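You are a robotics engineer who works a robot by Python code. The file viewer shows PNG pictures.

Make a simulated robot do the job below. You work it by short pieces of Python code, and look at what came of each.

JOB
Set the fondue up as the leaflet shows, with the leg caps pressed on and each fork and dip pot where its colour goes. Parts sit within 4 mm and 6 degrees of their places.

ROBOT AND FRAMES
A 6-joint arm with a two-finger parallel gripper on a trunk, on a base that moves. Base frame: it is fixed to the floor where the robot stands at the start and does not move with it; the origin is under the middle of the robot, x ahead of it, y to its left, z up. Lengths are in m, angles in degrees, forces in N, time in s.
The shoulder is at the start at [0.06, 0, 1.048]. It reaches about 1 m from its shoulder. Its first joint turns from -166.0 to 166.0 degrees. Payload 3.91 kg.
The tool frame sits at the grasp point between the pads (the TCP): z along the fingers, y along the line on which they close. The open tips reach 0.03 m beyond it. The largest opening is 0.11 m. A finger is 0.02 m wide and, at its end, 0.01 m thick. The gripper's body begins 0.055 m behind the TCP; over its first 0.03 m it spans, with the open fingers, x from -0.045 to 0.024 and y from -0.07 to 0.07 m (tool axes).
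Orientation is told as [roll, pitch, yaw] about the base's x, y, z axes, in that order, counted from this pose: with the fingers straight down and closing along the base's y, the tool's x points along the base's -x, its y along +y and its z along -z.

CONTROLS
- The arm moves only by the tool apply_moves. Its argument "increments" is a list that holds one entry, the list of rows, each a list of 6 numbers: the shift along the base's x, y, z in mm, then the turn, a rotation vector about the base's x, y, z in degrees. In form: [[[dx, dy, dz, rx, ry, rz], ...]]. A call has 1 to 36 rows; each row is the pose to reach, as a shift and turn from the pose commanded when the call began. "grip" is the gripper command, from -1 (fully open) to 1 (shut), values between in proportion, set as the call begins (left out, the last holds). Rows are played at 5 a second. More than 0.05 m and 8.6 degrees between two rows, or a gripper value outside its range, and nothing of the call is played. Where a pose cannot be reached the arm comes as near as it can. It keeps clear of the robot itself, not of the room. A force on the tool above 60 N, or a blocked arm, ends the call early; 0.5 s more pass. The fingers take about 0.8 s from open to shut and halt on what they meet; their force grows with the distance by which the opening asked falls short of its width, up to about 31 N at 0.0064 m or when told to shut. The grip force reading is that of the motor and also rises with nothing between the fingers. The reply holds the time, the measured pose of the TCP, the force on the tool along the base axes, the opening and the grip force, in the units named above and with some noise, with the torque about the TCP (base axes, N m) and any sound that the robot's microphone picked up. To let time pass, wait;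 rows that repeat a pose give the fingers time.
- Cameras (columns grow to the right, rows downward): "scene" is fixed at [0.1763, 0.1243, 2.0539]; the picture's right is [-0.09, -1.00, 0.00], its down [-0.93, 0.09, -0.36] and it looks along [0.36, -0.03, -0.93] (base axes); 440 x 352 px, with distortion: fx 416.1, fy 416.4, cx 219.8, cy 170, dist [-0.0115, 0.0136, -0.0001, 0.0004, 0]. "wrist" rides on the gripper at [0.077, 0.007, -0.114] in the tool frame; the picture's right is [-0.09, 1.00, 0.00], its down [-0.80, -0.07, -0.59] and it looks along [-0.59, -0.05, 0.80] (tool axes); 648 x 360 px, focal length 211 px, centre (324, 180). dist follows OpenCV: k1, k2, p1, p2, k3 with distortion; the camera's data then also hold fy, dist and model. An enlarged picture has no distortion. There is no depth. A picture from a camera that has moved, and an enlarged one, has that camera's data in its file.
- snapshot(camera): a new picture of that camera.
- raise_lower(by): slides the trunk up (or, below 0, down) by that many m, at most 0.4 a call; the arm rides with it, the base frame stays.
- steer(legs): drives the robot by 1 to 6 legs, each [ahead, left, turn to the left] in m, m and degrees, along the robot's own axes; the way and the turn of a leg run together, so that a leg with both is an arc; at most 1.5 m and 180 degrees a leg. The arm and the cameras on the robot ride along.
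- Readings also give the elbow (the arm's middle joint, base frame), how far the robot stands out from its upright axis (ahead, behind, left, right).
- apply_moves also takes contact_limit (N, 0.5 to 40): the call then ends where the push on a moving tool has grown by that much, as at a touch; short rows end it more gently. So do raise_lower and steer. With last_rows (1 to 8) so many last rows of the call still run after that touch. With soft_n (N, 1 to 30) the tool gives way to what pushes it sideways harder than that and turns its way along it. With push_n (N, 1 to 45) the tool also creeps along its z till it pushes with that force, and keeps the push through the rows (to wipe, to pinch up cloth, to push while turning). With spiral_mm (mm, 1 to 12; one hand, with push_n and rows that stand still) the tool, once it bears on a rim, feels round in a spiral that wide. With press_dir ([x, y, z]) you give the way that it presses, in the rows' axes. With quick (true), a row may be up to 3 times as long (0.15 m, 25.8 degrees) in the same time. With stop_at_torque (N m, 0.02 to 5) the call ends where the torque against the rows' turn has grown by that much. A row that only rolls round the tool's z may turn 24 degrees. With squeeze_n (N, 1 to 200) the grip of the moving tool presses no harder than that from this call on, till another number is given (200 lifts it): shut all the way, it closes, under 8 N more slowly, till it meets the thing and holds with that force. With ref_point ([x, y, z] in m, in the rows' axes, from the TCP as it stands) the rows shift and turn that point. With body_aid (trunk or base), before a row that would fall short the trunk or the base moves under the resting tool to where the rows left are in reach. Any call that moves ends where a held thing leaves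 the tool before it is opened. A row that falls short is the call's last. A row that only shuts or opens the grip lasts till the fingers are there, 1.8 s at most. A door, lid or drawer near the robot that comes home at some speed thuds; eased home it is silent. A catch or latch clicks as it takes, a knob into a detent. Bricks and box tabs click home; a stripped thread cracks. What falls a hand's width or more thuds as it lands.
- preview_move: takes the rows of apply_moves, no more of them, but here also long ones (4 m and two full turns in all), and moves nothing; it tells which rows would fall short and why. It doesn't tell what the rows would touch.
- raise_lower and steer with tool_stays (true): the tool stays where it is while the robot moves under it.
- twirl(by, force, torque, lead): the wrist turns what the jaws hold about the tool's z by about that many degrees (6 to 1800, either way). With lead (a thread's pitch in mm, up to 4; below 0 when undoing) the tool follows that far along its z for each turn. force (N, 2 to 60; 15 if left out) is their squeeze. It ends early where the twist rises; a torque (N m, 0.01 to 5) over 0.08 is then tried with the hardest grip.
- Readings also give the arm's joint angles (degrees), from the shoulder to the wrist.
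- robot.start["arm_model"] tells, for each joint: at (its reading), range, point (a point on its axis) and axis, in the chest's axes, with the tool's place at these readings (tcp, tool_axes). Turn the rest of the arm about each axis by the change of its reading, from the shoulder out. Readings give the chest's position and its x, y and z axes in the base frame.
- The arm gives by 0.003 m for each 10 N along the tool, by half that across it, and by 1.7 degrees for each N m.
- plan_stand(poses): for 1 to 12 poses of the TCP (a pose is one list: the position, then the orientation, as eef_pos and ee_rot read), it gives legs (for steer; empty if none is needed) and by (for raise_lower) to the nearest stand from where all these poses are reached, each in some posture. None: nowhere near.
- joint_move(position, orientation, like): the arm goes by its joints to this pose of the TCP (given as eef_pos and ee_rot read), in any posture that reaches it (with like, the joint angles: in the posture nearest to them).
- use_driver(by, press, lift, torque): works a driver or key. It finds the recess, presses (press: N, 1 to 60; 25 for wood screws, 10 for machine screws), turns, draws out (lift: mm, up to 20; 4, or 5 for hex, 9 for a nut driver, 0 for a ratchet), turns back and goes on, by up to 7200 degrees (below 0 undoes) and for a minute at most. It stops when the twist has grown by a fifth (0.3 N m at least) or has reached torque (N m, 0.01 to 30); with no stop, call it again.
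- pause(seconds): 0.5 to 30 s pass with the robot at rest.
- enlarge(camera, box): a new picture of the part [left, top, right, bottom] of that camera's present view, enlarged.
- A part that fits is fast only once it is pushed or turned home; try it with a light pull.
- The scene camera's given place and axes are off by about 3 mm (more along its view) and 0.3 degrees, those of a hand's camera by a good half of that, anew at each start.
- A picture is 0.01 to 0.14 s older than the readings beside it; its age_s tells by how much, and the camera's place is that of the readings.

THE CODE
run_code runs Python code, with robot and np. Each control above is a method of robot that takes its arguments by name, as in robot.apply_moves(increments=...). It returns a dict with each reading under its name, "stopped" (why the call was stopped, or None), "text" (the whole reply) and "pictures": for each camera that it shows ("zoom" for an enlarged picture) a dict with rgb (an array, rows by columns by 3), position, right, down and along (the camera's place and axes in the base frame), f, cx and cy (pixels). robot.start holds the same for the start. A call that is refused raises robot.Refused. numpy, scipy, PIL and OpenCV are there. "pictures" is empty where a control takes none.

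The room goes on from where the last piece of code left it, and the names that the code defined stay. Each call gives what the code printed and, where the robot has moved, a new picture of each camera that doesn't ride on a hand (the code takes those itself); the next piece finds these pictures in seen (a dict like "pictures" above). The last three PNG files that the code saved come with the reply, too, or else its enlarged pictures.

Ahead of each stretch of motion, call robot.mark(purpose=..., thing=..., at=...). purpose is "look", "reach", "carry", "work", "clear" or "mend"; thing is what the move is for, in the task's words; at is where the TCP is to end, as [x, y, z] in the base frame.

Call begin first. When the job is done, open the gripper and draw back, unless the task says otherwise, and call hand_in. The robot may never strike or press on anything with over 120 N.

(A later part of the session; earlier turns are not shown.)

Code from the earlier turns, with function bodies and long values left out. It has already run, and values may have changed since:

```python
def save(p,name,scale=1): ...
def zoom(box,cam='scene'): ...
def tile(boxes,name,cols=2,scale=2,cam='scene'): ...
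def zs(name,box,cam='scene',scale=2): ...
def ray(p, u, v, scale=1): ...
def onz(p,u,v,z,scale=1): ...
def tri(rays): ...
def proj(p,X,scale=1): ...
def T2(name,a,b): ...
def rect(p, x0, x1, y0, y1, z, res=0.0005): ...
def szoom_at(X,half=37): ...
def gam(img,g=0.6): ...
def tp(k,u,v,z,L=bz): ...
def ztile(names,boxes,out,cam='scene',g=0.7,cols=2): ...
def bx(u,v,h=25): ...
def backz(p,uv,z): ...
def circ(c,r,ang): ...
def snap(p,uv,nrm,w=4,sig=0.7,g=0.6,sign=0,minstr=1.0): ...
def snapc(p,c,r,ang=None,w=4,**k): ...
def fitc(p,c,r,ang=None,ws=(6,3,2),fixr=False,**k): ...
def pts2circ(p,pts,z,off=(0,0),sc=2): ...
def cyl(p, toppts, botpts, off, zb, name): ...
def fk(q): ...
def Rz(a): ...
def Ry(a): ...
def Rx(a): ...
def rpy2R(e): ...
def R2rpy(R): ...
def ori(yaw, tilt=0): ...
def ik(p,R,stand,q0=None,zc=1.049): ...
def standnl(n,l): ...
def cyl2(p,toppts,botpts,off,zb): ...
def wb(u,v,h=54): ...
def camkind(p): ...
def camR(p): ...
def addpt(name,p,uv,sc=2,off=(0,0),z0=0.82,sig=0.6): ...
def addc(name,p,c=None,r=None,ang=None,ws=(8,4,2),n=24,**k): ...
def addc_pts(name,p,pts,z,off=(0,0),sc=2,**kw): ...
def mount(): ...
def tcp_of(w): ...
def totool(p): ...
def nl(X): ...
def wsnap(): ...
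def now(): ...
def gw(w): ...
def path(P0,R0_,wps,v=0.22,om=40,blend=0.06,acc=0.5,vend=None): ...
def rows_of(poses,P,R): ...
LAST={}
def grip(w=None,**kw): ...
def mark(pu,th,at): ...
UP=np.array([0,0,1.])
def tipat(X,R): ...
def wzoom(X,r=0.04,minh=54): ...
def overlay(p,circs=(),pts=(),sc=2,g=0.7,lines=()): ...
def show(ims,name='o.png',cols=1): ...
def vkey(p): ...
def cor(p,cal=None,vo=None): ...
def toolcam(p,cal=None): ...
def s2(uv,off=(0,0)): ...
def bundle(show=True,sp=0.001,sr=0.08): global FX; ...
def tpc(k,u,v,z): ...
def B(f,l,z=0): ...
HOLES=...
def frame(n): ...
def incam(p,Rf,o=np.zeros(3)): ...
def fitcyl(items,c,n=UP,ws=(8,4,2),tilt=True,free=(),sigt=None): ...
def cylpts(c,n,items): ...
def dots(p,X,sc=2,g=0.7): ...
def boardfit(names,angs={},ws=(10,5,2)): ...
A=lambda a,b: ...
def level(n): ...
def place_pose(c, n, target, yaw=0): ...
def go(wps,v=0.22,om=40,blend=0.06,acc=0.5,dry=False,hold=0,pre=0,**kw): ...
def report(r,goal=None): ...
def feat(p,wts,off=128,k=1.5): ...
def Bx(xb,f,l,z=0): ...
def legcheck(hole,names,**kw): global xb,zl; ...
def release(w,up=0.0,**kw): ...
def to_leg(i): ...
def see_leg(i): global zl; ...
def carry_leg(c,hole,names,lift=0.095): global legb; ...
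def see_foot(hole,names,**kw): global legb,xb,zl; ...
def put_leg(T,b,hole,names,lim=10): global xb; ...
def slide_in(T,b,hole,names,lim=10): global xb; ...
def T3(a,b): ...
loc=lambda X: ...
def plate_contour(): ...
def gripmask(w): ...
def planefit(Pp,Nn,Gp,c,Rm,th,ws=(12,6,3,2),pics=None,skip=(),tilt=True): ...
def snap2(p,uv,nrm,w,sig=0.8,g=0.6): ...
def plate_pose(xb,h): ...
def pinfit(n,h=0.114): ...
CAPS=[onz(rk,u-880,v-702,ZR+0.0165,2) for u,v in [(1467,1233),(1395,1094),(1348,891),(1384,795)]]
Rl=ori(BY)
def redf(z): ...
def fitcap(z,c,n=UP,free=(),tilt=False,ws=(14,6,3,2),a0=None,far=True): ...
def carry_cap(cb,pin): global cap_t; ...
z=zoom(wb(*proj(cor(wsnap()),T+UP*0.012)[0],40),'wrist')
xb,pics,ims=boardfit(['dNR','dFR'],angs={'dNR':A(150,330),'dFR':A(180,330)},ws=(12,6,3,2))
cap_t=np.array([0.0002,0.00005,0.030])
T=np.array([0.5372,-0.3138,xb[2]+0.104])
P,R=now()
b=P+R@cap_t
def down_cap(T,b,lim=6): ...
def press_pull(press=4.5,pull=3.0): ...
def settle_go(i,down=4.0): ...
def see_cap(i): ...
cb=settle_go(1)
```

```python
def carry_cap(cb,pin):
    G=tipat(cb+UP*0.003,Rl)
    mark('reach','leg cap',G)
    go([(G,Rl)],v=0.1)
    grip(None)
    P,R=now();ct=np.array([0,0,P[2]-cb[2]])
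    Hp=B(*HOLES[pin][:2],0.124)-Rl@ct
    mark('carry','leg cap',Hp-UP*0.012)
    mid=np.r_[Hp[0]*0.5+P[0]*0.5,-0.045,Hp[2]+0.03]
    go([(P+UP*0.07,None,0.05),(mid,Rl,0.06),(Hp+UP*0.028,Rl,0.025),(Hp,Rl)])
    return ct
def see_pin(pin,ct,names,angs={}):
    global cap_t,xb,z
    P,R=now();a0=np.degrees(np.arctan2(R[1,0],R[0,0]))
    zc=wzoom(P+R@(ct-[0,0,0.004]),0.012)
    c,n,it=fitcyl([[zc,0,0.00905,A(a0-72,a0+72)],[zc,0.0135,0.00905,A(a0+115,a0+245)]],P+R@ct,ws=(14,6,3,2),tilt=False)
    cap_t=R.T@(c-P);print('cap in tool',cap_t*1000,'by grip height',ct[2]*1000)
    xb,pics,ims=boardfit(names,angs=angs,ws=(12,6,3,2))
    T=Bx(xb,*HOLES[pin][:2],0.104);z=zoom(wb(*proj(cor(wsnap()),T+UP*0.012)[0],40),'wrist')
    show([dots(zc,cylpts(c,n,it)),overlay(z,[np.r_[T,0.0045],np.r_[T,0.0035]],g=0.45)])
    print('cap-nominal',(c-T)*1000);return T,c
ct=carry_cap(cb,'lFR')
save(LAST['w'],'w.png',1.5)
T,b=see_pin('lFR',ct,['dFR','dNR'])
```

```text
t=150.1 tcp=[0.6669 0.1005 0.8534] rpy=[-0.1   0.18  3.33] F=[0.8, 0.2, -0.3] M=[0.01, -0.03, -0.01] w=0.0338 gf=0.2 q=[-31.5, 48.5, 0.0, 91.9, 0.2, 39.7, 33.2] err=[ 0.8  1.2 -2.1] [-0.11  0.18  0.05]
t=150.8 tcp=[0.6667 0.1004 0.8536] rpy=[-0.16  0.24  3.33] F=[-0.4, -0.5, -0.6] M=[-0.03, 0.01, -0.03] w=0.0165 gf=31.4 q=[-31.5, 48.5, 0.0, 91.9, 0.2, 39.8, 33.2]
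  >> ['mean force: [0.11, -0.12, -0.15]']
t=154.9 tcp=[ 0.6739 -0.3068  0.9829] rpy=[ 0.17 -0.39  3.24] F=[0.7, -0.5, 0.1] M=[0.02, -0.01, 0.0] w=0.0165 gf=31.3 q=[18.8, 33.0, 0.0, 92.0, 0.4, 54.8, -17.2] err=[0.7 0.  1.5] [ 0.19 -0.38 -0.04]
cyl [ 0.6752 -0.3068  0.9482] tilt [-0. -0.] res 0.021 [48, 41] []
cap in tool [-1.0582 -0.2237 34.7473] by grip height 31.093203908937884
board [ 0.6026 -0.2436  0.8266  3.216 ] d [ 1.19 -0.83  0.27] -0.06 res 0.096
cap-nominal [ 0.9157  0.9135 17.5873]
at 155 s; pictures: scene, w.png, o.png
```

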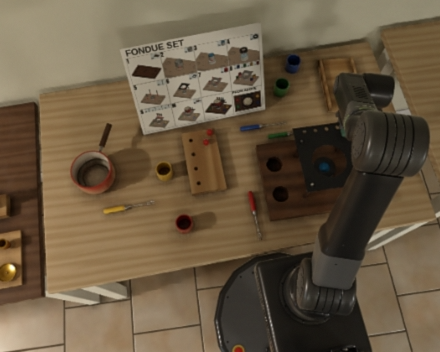

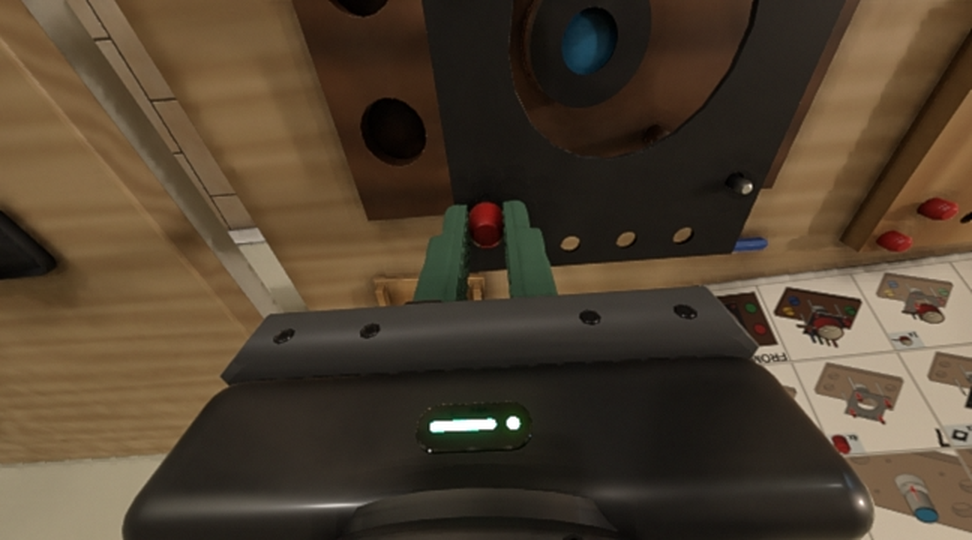

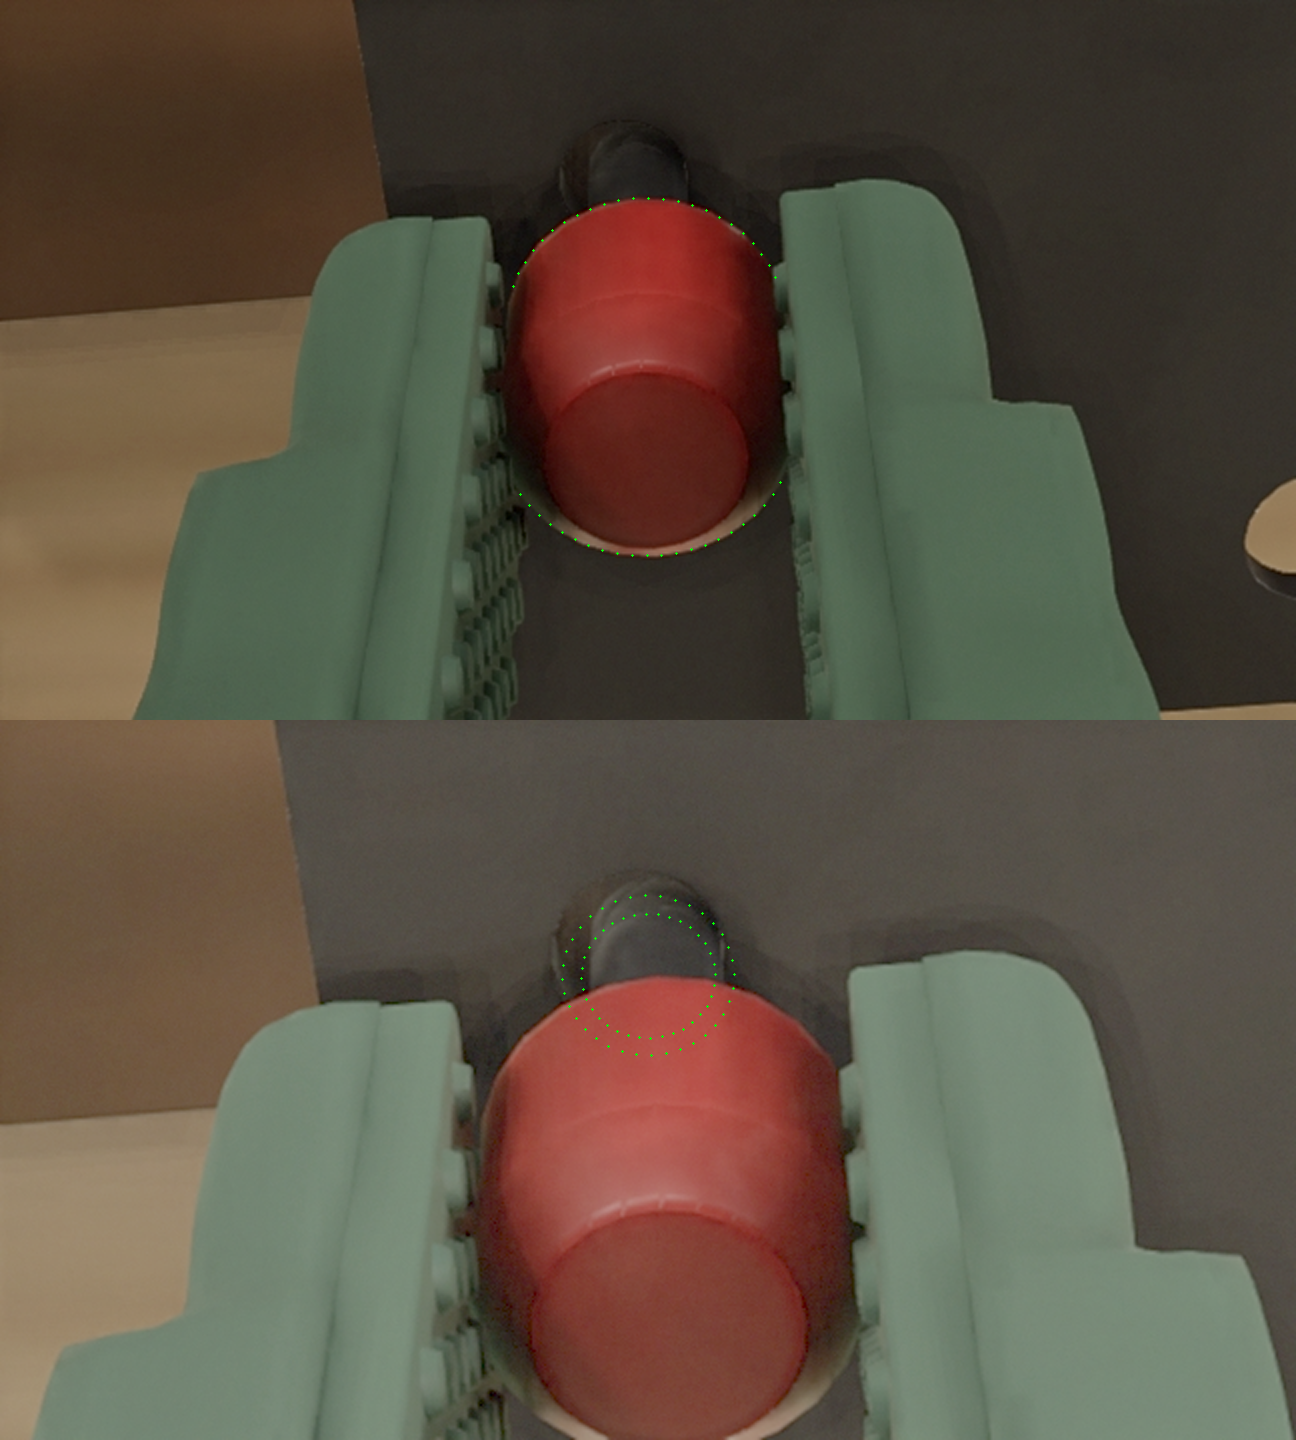

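```python
def along_ray(ct,zt):
    o=toolcam(wsnap())['position'];return o+(ct-o)*(zt-o[2])/(ct[2]-o[2])
cap_t=along_ray(cap_t,0.0315);print(cap_t)
P,R=now();b=P+R@cap_t;T=T+[-0.0007,0.00045,0];print((b-T)*1000)
down_cap(T,b,lim=8)
```

```text
[ 0.0006 -0.0001  0.0315]
[-0.0784  0.5018 20.8237]
t=156.9 tcp=[ 0.6731 -0.3069  0.9626] rpy=[ 0.15 -0.34  3.35] F=[0.3, -0.5, 4.7] M=[0.02, 0.03, -0.02] w=0.0165 gf=31.3 q=[19.0, 34.9, 0.0, 93.0, 0.3, 51.9, -17.4]
  >> ['heard: snap']
cap-plate [-0.8775  0.2967  0.5693]
at 157 s; pictures: scene, o.png
```

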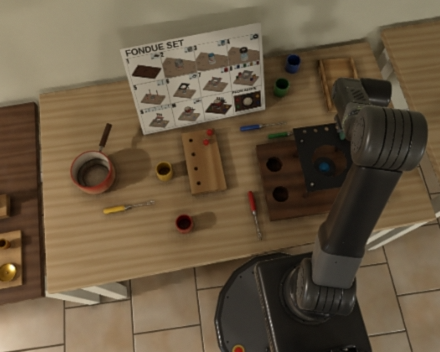

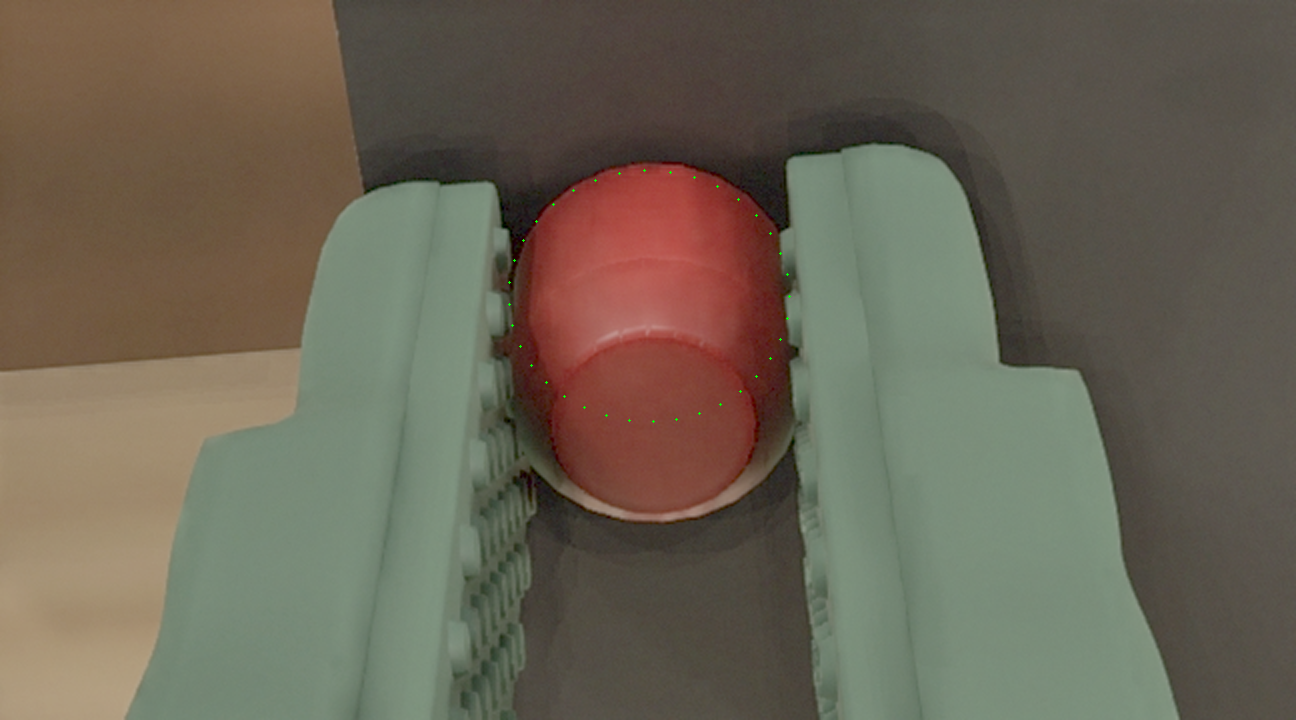

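```python
def press_pull(f0=0.0,pull=2.5):
    P,R=now();mark('work','leg cap',P);more=max(0.5,(13-f0)*0.3);back=more+f0*0.3
    z0=zoom(wb(325,140,70),'wrist')
    r=robot.apply_moves(increments=[[[0,0,-more,0,0,0]]]);report(r)
    r=robot.apply_moves(increments=[[[0,0,back,0,0,0]]+[[0,0,back+pull,0,0,0]]*3]);report(r)
    z1=zoom(wb(325,140,70),'wrist');print('rose',(LAST['P']-P)*1000)
    show([gam(z0['rgb'],0.5),gam(z1['rgb'],0.5)],cols=2)
press_pull(4.7)
```

```text
t=157.2 tcp=[ 0.6731 -0.3071  0.9626] rpy=[ 0.17 -0.39  3.36] F=[-0.8, 0.7, 10.7] M=[0.04, 0.06, -0.01] w=0.0165 gf=30.5 q=[19.0, 34.9, 0.0, 93.0, 0.4, 51.9, -17.4]
t=158.2 tcp=[ 0.672  -0.3068  0.9637] rpy=[ 0.09 -0.33  3.32] F=[0.4, 0.0, -1.8] M=[-0.03, -0.02, -0.01] w=0.0165 gf=31.2 q=[18.9, 34.7, 0.0, 93.0, 0.3, 52.1, -17.3]
  >> ['mean force: [0.1, 0.22, -2.67]']
rose [-1.1238  0.1214  1.0872]
at 158 s; pictures: scene, o.png
```

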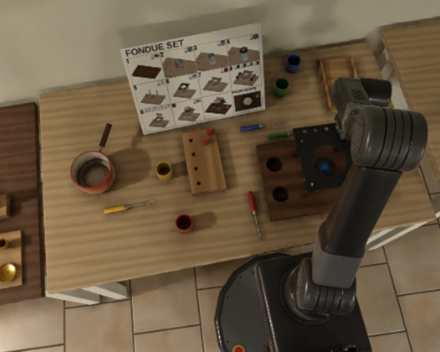

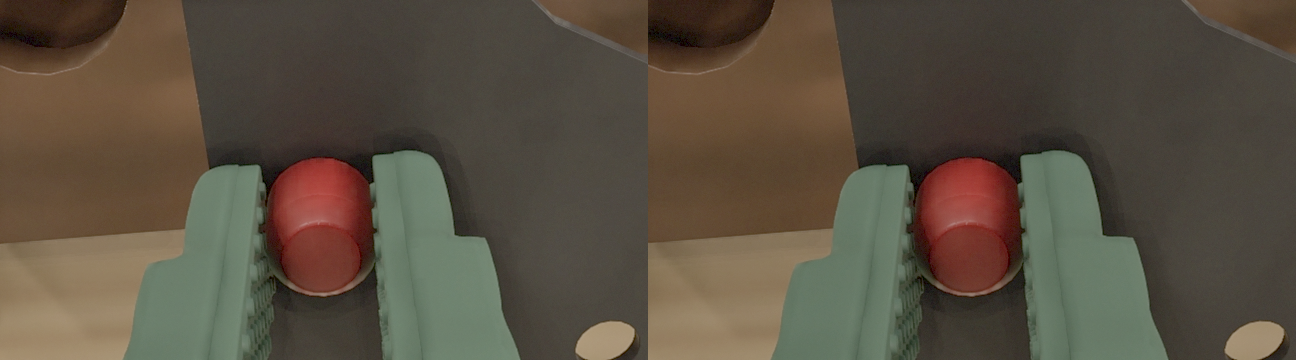

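```python
cb=settle_go(2,down=3.0)
```

```text
t=158.7 tcp=[ 0.6732 -0.3079  0.9622] rpy=[ 0.03 -0.38  3.38] F=[-0.6, -1.0, 3.3] M=[-0.01, 0.02, 0.03] w=0.0165 gf=31.0 q=[19.0, 34.8, 0.0, 93.0, 0.4, 51.9, -17.4]
t=159.3 tcp=[ 0.6728 -0.3078  0.9617] rpy=[ 0.22 -0.29  3.25] F=[-1.7, 0.1, 0.1] M=[-0.03, 0.04, -0.01] w=0.0335 gf=0.0 q=[19.1, 34.9, 0.0, 93.0, 0.4, 51.9, -17.5]
t=163.4 tcp=[0.7402 0.1111 0.8935] rpy=[-0.16 -0.22  3.29] F=[0.3, -0.4, 0.4] M=[-0.02, 0.01, 0.03] w=0.0335 gf=0.0 q=[-28.0, 50.1, 0.0, 78.2, -0.1, 51.6, 29.9] err=[0.4 1.4 2. ] [-0.14 -0.23  0.01]
cap [0.741  0.1084 0.8225] 0.026439514286076896
at 163 s; pictures: scene, o.png
```

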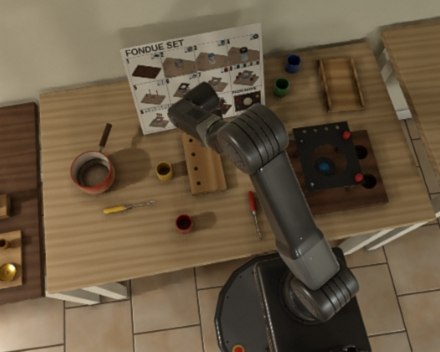

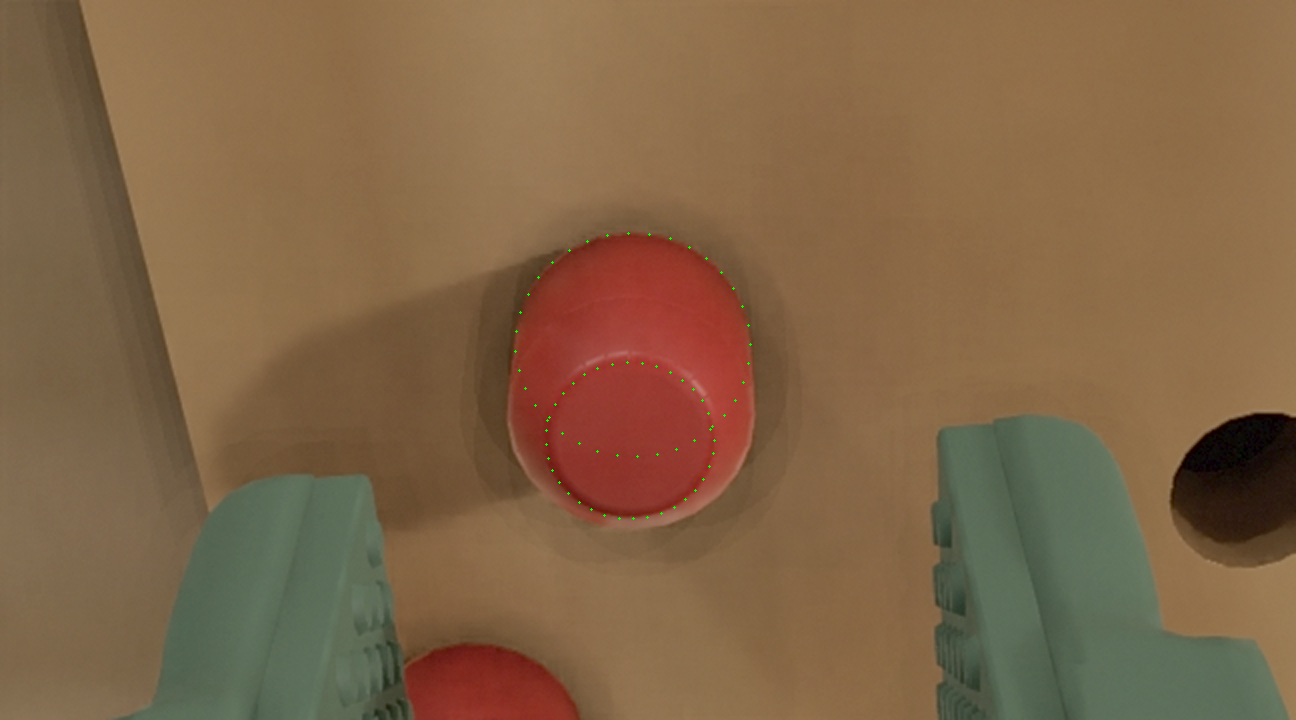

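```python
ct=carry_cap(cb,'lNL')
T,b=see_pin('lNL',ct,['dNL','dFL'],angs={'dFL':A(60,200)})
```

```text
t=164.4 tcp=[0.7418 0.1081 0.8554] rpy=[-0.13  0.36  3.27] F=[-0.3, 0.1, -0.6] M=[-0.01, 0.0, 0.04] w=0.0335 gf=0.0 q=[-27.5, 54.1, 0.0, 78.2, 0.3, 48.0, 29.2] err=[ 0.7 -0.3 -0.1] [-0.15  0.35 -0.01]
t=165.4 tcp=[0.7422 0.108  0.8558] rpy=[-0.18  0.4   3.27] F=[-0.6, 0.2, 0.4] M=[-0.01, 0.0, -0.02] w=0.0168 gf=30.8 q=[-27.5, 54.1, 0.0, 78.1, 0.2, 48.2, 29.1]
  >> ['mean force: [-0.08, -0.01, 0.11]']
t=169.1 tcp=[ 0.5281 -0.1781  0.9835] rpy=[ 0.24 -0.    3.31] F=[-0.1, -0.4, -0.2] M=[-0.03, -0.02, 0.0] w=0.0168 gf=31.5 q=[0.9, 14.7, 0.0, 119.9, 0.4, 45.5, 0.6] err=[-1.6  0.7 -0.1] [0.24 0.01 0.03]
cyl [ 0.5288 -0.1781  0.9486] tilt [-0. -0.] res 0.022 [48, 42] []
cap in tool [-0.7194 -0.218  34.9201] by grip height 33.29099700547411
board [ 0.603  -0.2429  0.8277  3.3037] d [ 1.55 -0.06  1.42] 0.02 res 0.108
cap-nominal [-2.3725  0.81   16.8314]
at 169 s; pictures: scene, o.png
```

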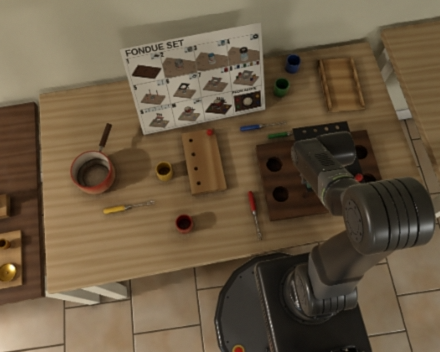

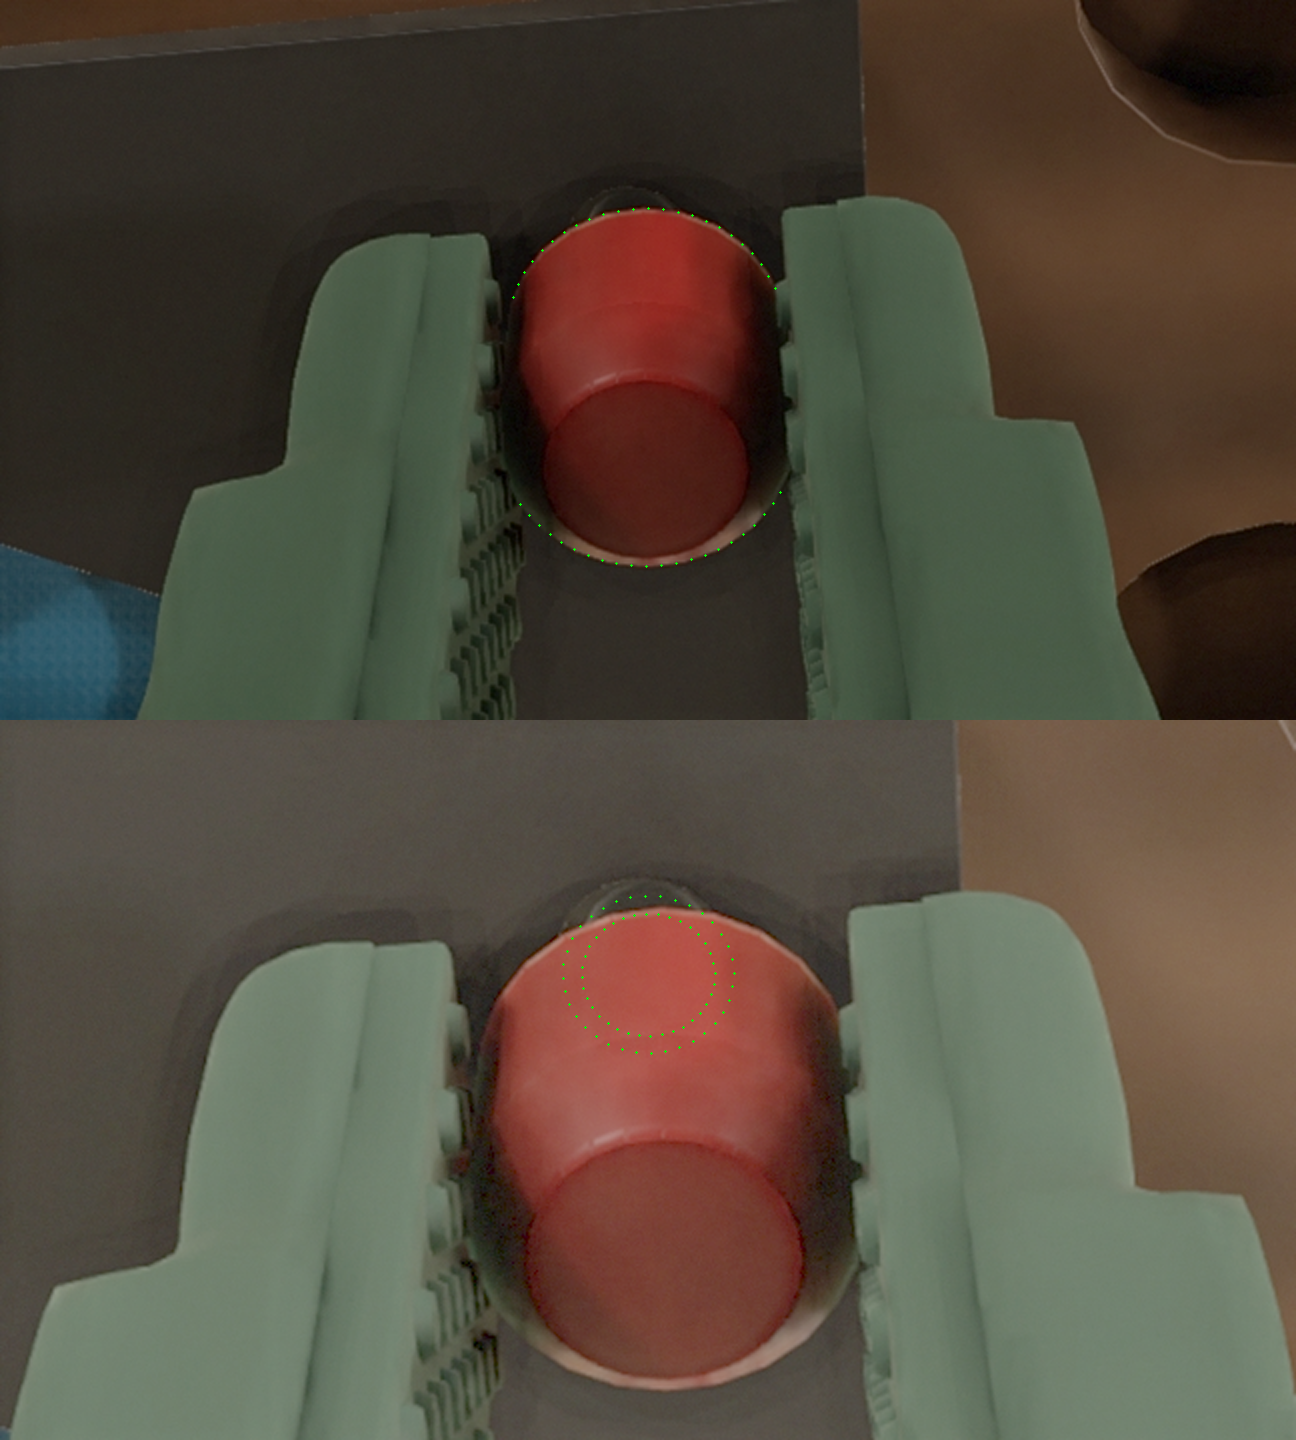

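```python
cap_t=along_ray(cap_t,0.0325);print(cap_t)
P,R=now();b=P+R@cap_t;T=T+[-0.0007,-0.0002,0];print((b-T)*1000)
down_cap(T,b,lim=8)
```

```text
[ 0.0005 -0.0001  0.0325]
[-2.9117  1.035  19.2519]
t=171.2 tcp=[ 0.5299 -0.1801  0.9647] rpy=[ 0.33 -0.01  3.35] F=[-0.5, -1.3, 1.8] M=[-0.02, 0.01, 0.0] w=0.0168 gf=31.5 q=[1.5, 17.8, 0.0, 120.6, 0.5, 41.6, -0.1]
cap-plate [-1.1006 -0.9782  0.454 ]
at 171 s; pictures: scene, o.png
```

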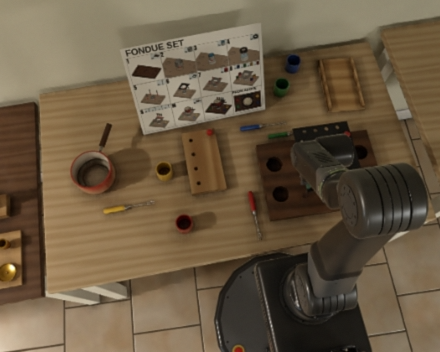

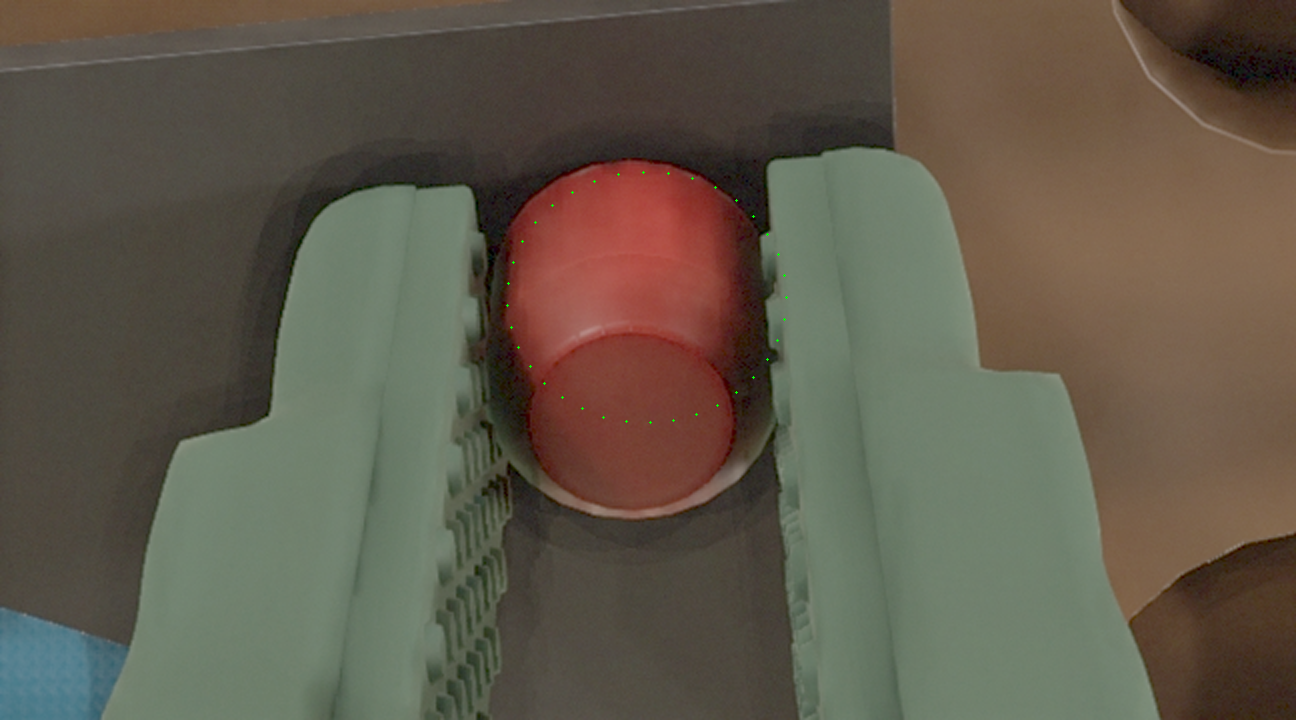

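```python
press_pull(0.0)
```

```text
t=171.7 tcp=[ 0.5294 -0.1799  0.9634] rpy=[0.34 0.16 3.33] F=[-1.4, 0.0, 9.4] M=[0.05, 0.07, 0.01] w=0.0168 gf=31.2 q=[1.5, 18.1, 0.0, 120.6, 0.6, 41.5, -0.2]
  >> ['heard: snap']
t=172.6 tcp=[ 0.5315 -0.1804  0.9656] rpy=[0.32 0.14 3.32] F=[-0.5, -0.4, -2.1] M=[0.0, 0.08, -0.03] w=0.0168 gf=30.9 q=[1.4, 17.7, 0.0, 120.4, 0.6, 42.1, -0.1]
  >> ['mean force: [-0.51, -0.31, -2.08]']
rose [ 1.6034 -0.2879  0.901 ]
at 173 s; pictures: scene, o.png
```

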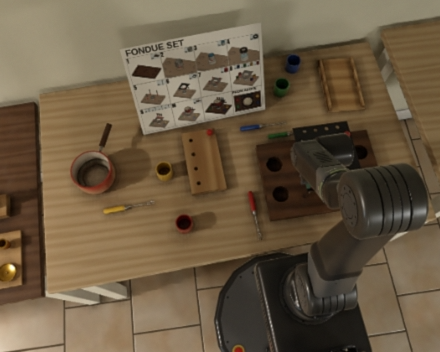

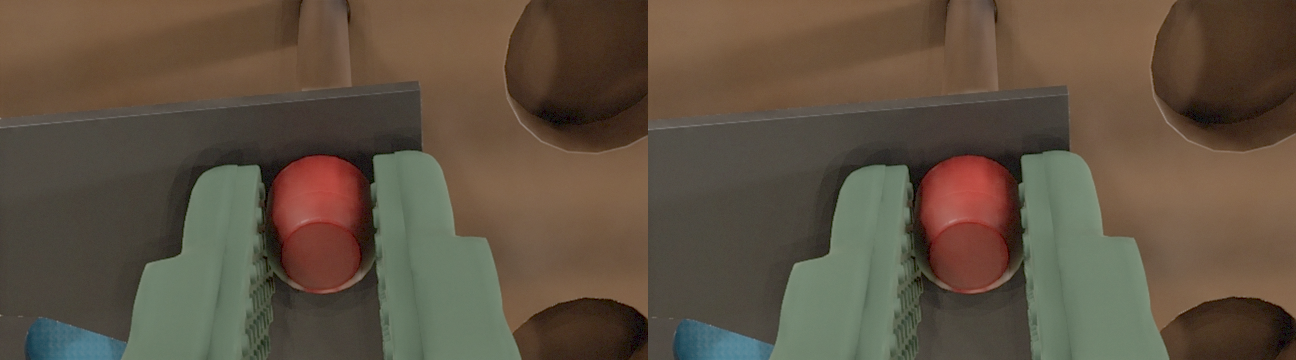

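```python
cb=settle_go(3,down=3.5)
```

```text
t=173.3 tcp=[ 0.5318 -0.1783  0.9637] rpy=[0.26 0.2  3.32] F=[-0.8, 0.3, 1.9] M=[-0.01, 0.13, 0.01] w=0.0168 gf=30.9 q=[1.2, 18.1, 0.0, 120.5, 0.4, 41.6, 0.2]
t=174.0 tcp=[ 0.531  -0.1784  0.9634] rpy=[ 0.17 -0.2   3.34] F=[-0.4, 0.4, 0.6] M=[0.0, 0.0, -0.01] w=0.0337 gf=0.1 q=[1.2, 17.9, 0.0, 120.7, 0.4, 41.3, 0.3]
t=177.8 tcp=[0.7756 0.0938 0.8927] rpy=[-0.2  -0.01  3.34] F=[-0.7, 0.4, -0.6] M=[0.01, 0.02, -0.01] w=0.0337 gf=0.0 q=[-24.5, 52.6, 0.0, 72.9, 0.0, 54.5, 26.3] err=[ 1.1 -0.6  1.2] [-0.2  -0.03  0.06]
cap [0.7751 0.0951 0.8225] 0.020665817755215546
at 178 s; pictures: scene, o.png
```

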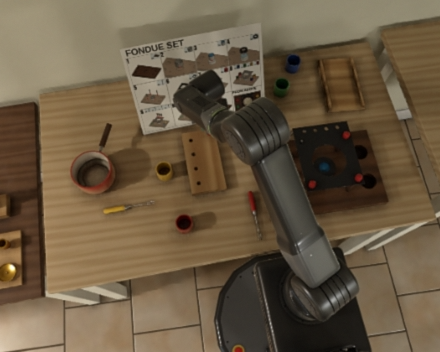

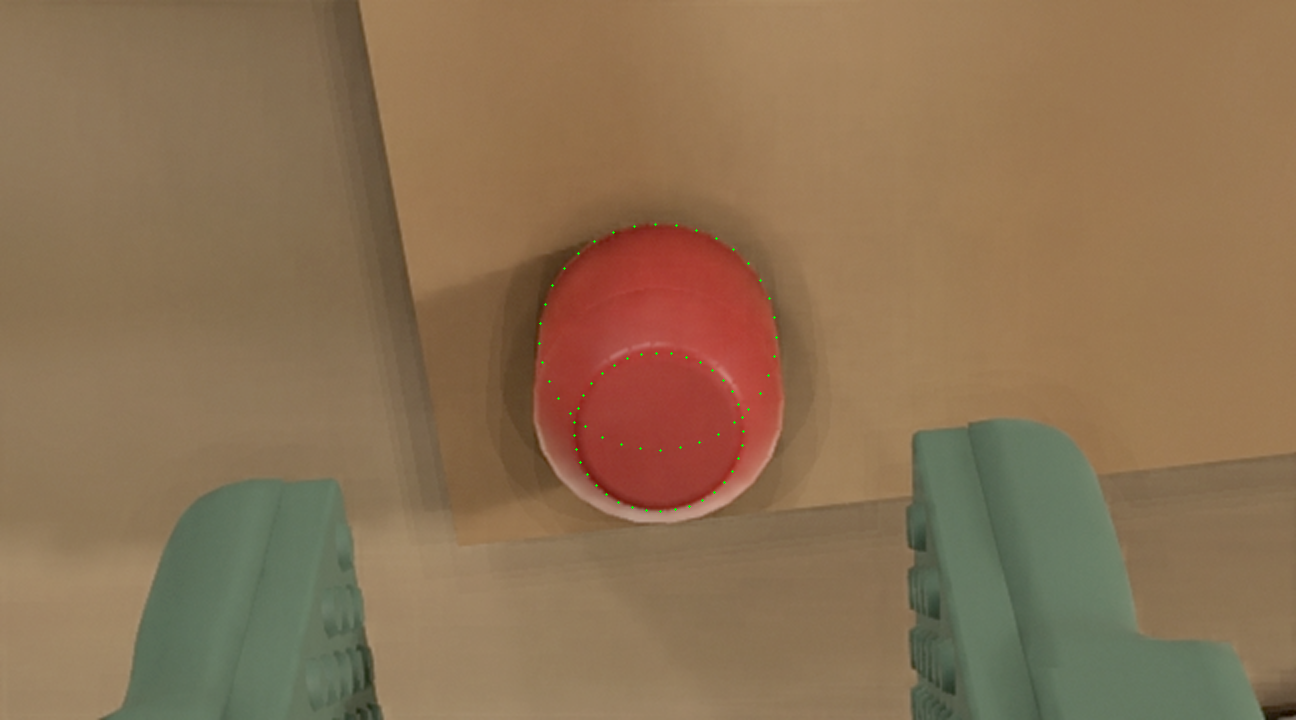

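```python
ct=carry_cap(cb,'lFL')
T,b=see_pin('lFL',ct,['dFL','dNL'],angs={'dNL':A(-80,80)})
```

```text
t=178.8 tcp=[0.7743 0.0951 0.8546] rpy=[0.22 0.08 2.67] F=[0.5, -0.1, 0.2] M=[-0.03, 0.01, 0.04] w=0.0337 gf=0.1 q=[-24.5, 56.0, 0.0, 73.6, 0.5, 50.2, 26.5] err=[-0.8  0.  -0.9] [ 0.22  0.09 -0.62]
t=179.8 tcp=[0.7731 0.0959 0.8549] rpy=[0.28 0.14 2.83] F=[-0.4, -0.6, 0.1] M=[0.02, -0.05, 0.01] w=0.0171 gf=30.8 q=[-24.5, 56.1, 0.0, 73.5, 0.5, 50.4, 26.5]
  >> ['mean force: [-0.05, 0.1, 0.06]']
t=183.1 tcp=[ 0.6666 -0.1725  0.9834] rpy=[-0.05  0.01  3.41] F=[-0.8, -0.2, -0.1] M=[-0.02, -0.01, 0.01] w=0.0171 gf=31.0 q=[1.4, 29.1, 0.0, 98.4, 0.0, 52.5, 0.4] err=[ 1.2 -1.5  0.7] [-0.05  0.01  0.13]
cyl [ 0.6682 -0.1726  0.9487] tilt [0. 0.] res 0.023 [45, 43] []
cap in tool [-1.6285 -0.177  34.6964] by grip height 32.378231779129905
board [ 0.5955 -0.2408  0.8269  0.6342] d [-5.92  1.98  0.6 ] -2.65 res 0.111
cap-nominal [ 5.4636 -0.5557 17.7884]
at 183 s; pictures: scene, o.png
```

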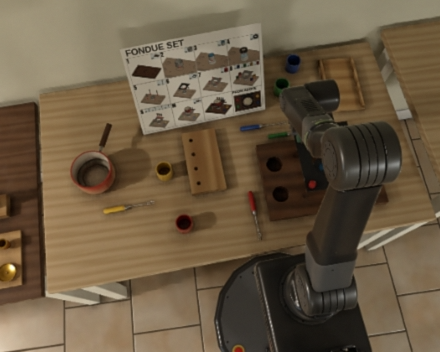

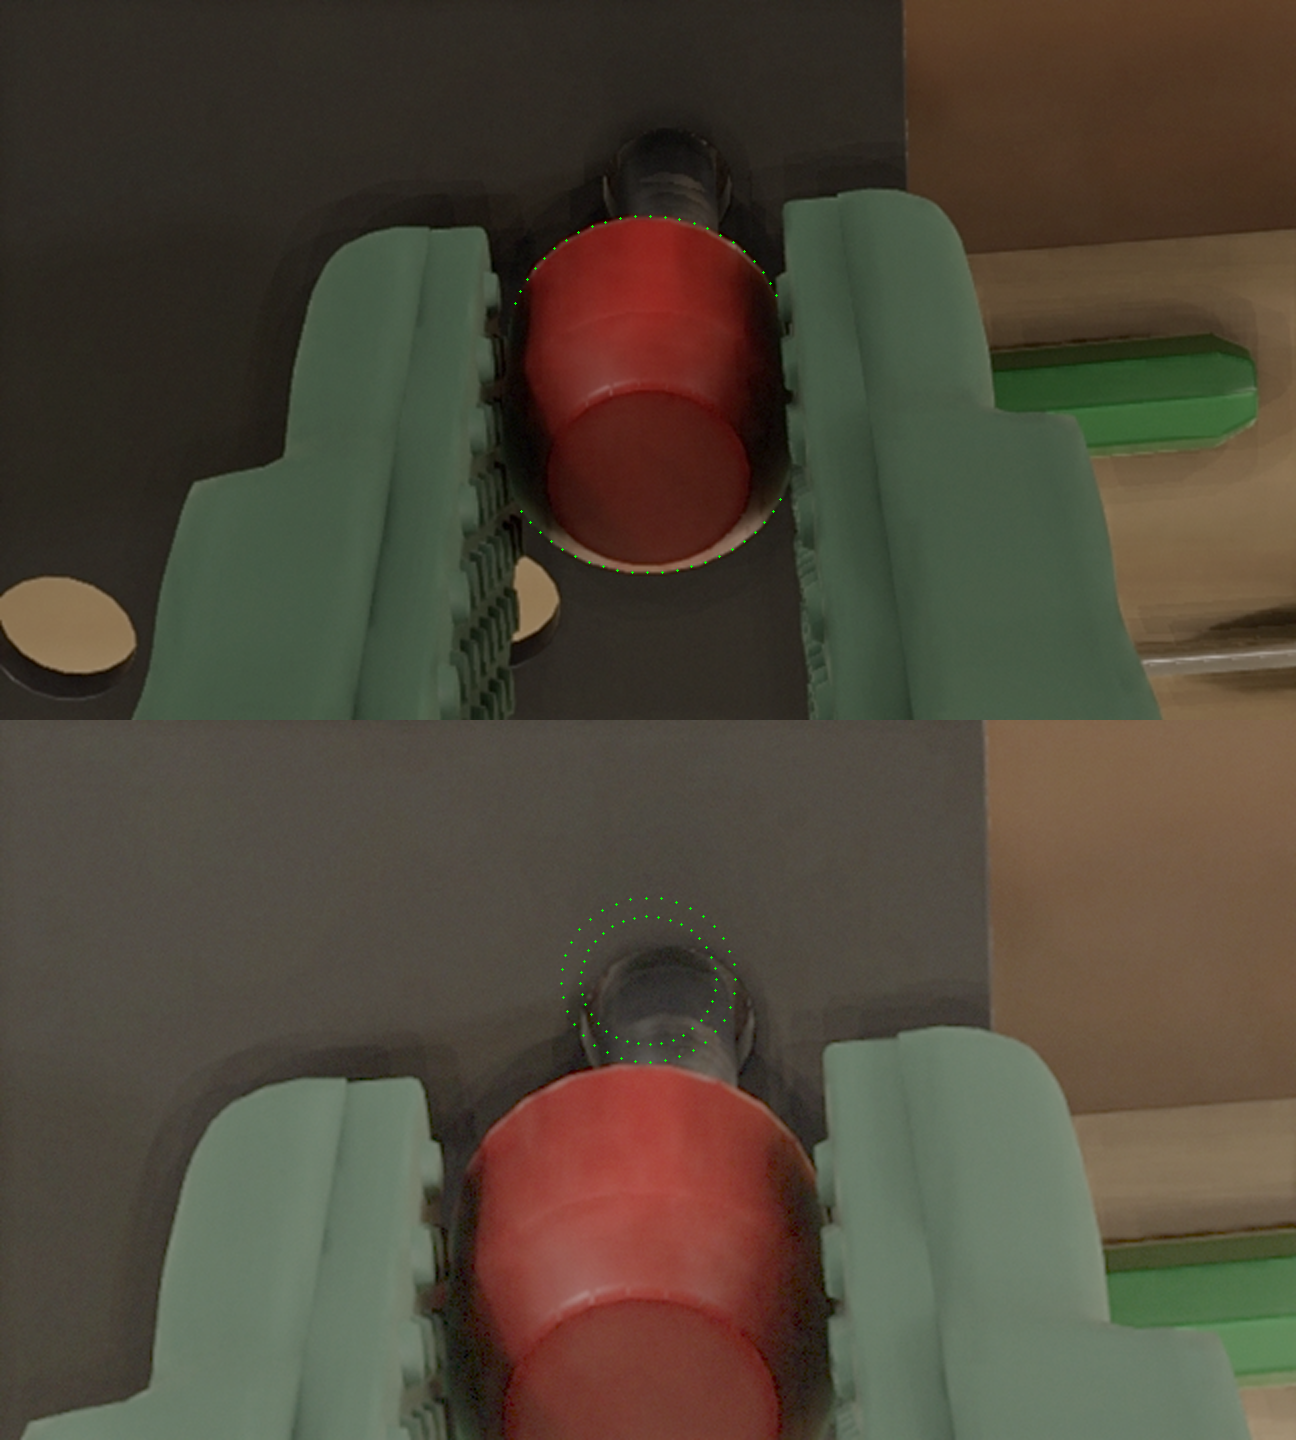

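```python
c_,r_=pts2circ(cor(z),[(582,1025),(668,947),(754,1025),(606,972),(730,970)],xb[2]+0.104,(0,720));print(c_,r_)
T=c_+[0.0001,0,0]
cap_t=along_ray(cap_t,0.032);print(cap_t)
P,R=now();b=P+R@cap_t;print((b-T)*1000)
down_cap(T,b,lim=8)
```

```text
[ 0.6654 -0.1711  0.9309] 0.004488831238703601
[-0.0002 -0.0001  0.032 ]
[ 1.3128 -1.504  20.485 ]
t=185.3 tcp=[ 0.6647 -0.1709  0.9645] rpy=[-0.01 -0.05  3.34] F=[0.7, -0.6, 2.5] M=[-0.03, -0.05, 0.01] w=0.0171 gf=30.9 q=[1.1, 31.0, 0.0, 99.8, 0.0, 49.1, 0.7]
  >> ['heard: snap']
cap-plate [-0.5365  0.1253  1.5645]
at 185 s; pictures: scene, o.png
```

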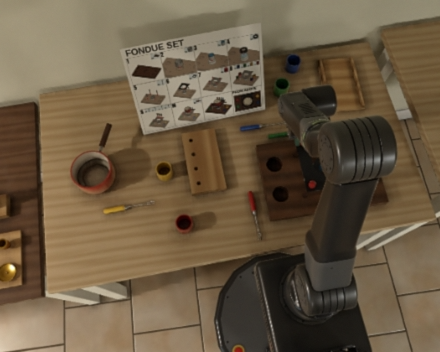

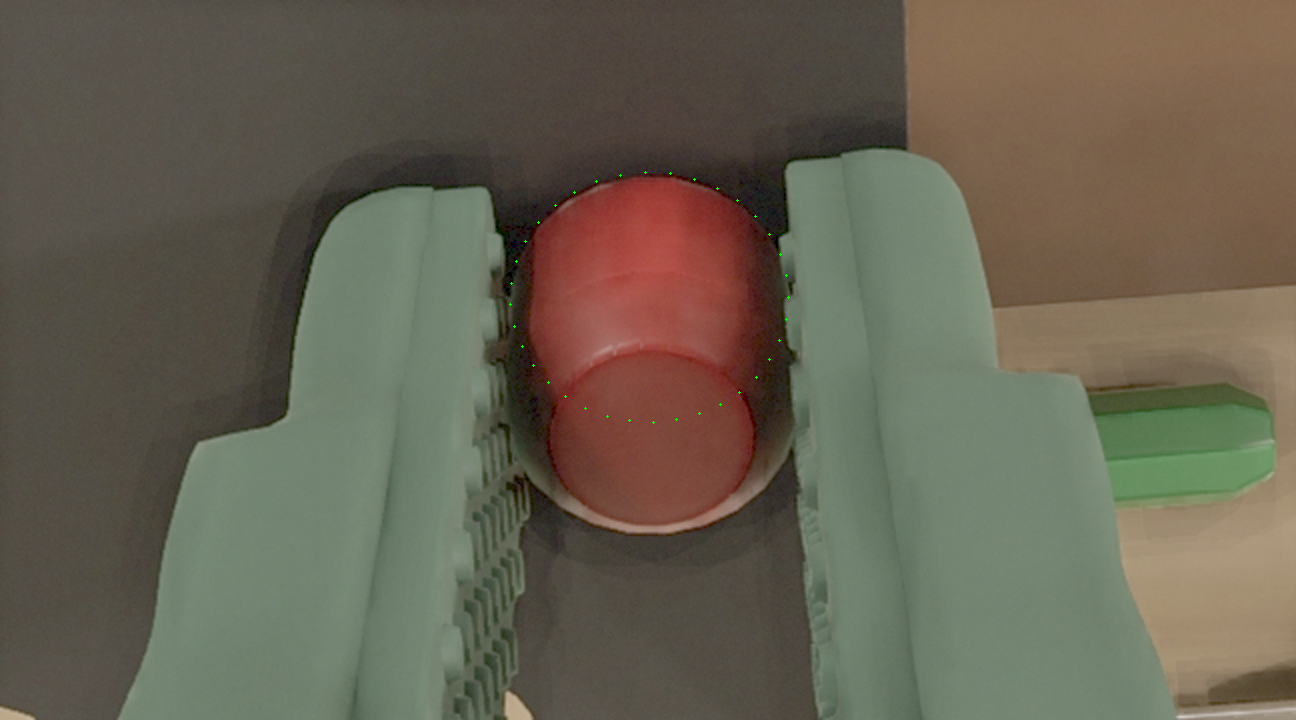

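```python
press_pull(2.5)
```

```text
t=185.6 tcp=[ 0.6646 -0.1708  0.9643] rpy=[-0.03 -0.14  3.35] F=[0.1, -0.3, 9.9] M=[-0.03, -0.01, -0.01] w=0.0171 gf=31.0 q=[1.1, 31.1, 0.0, 99.8, 0.0, 49.0, 0.7]
t=186.5 tcp=[ 0.6655 -0.171   0.9654] rpy=[-0.02  0.1   3.36] F=[-0.3, 0.2, -3.2] M=[0.04, -0.01, 0.02] w=0.0171 gf=30.7 q=[1.2, 31.0, 0.0, 99.6, 0.1, 49.6, 0.5]
  >> ['mean force: [0.02, -0.07, -3.12]']
rose [ 0.8024 -0.1144  0.8988]
at 187 s; pictures: scene, o.png
```

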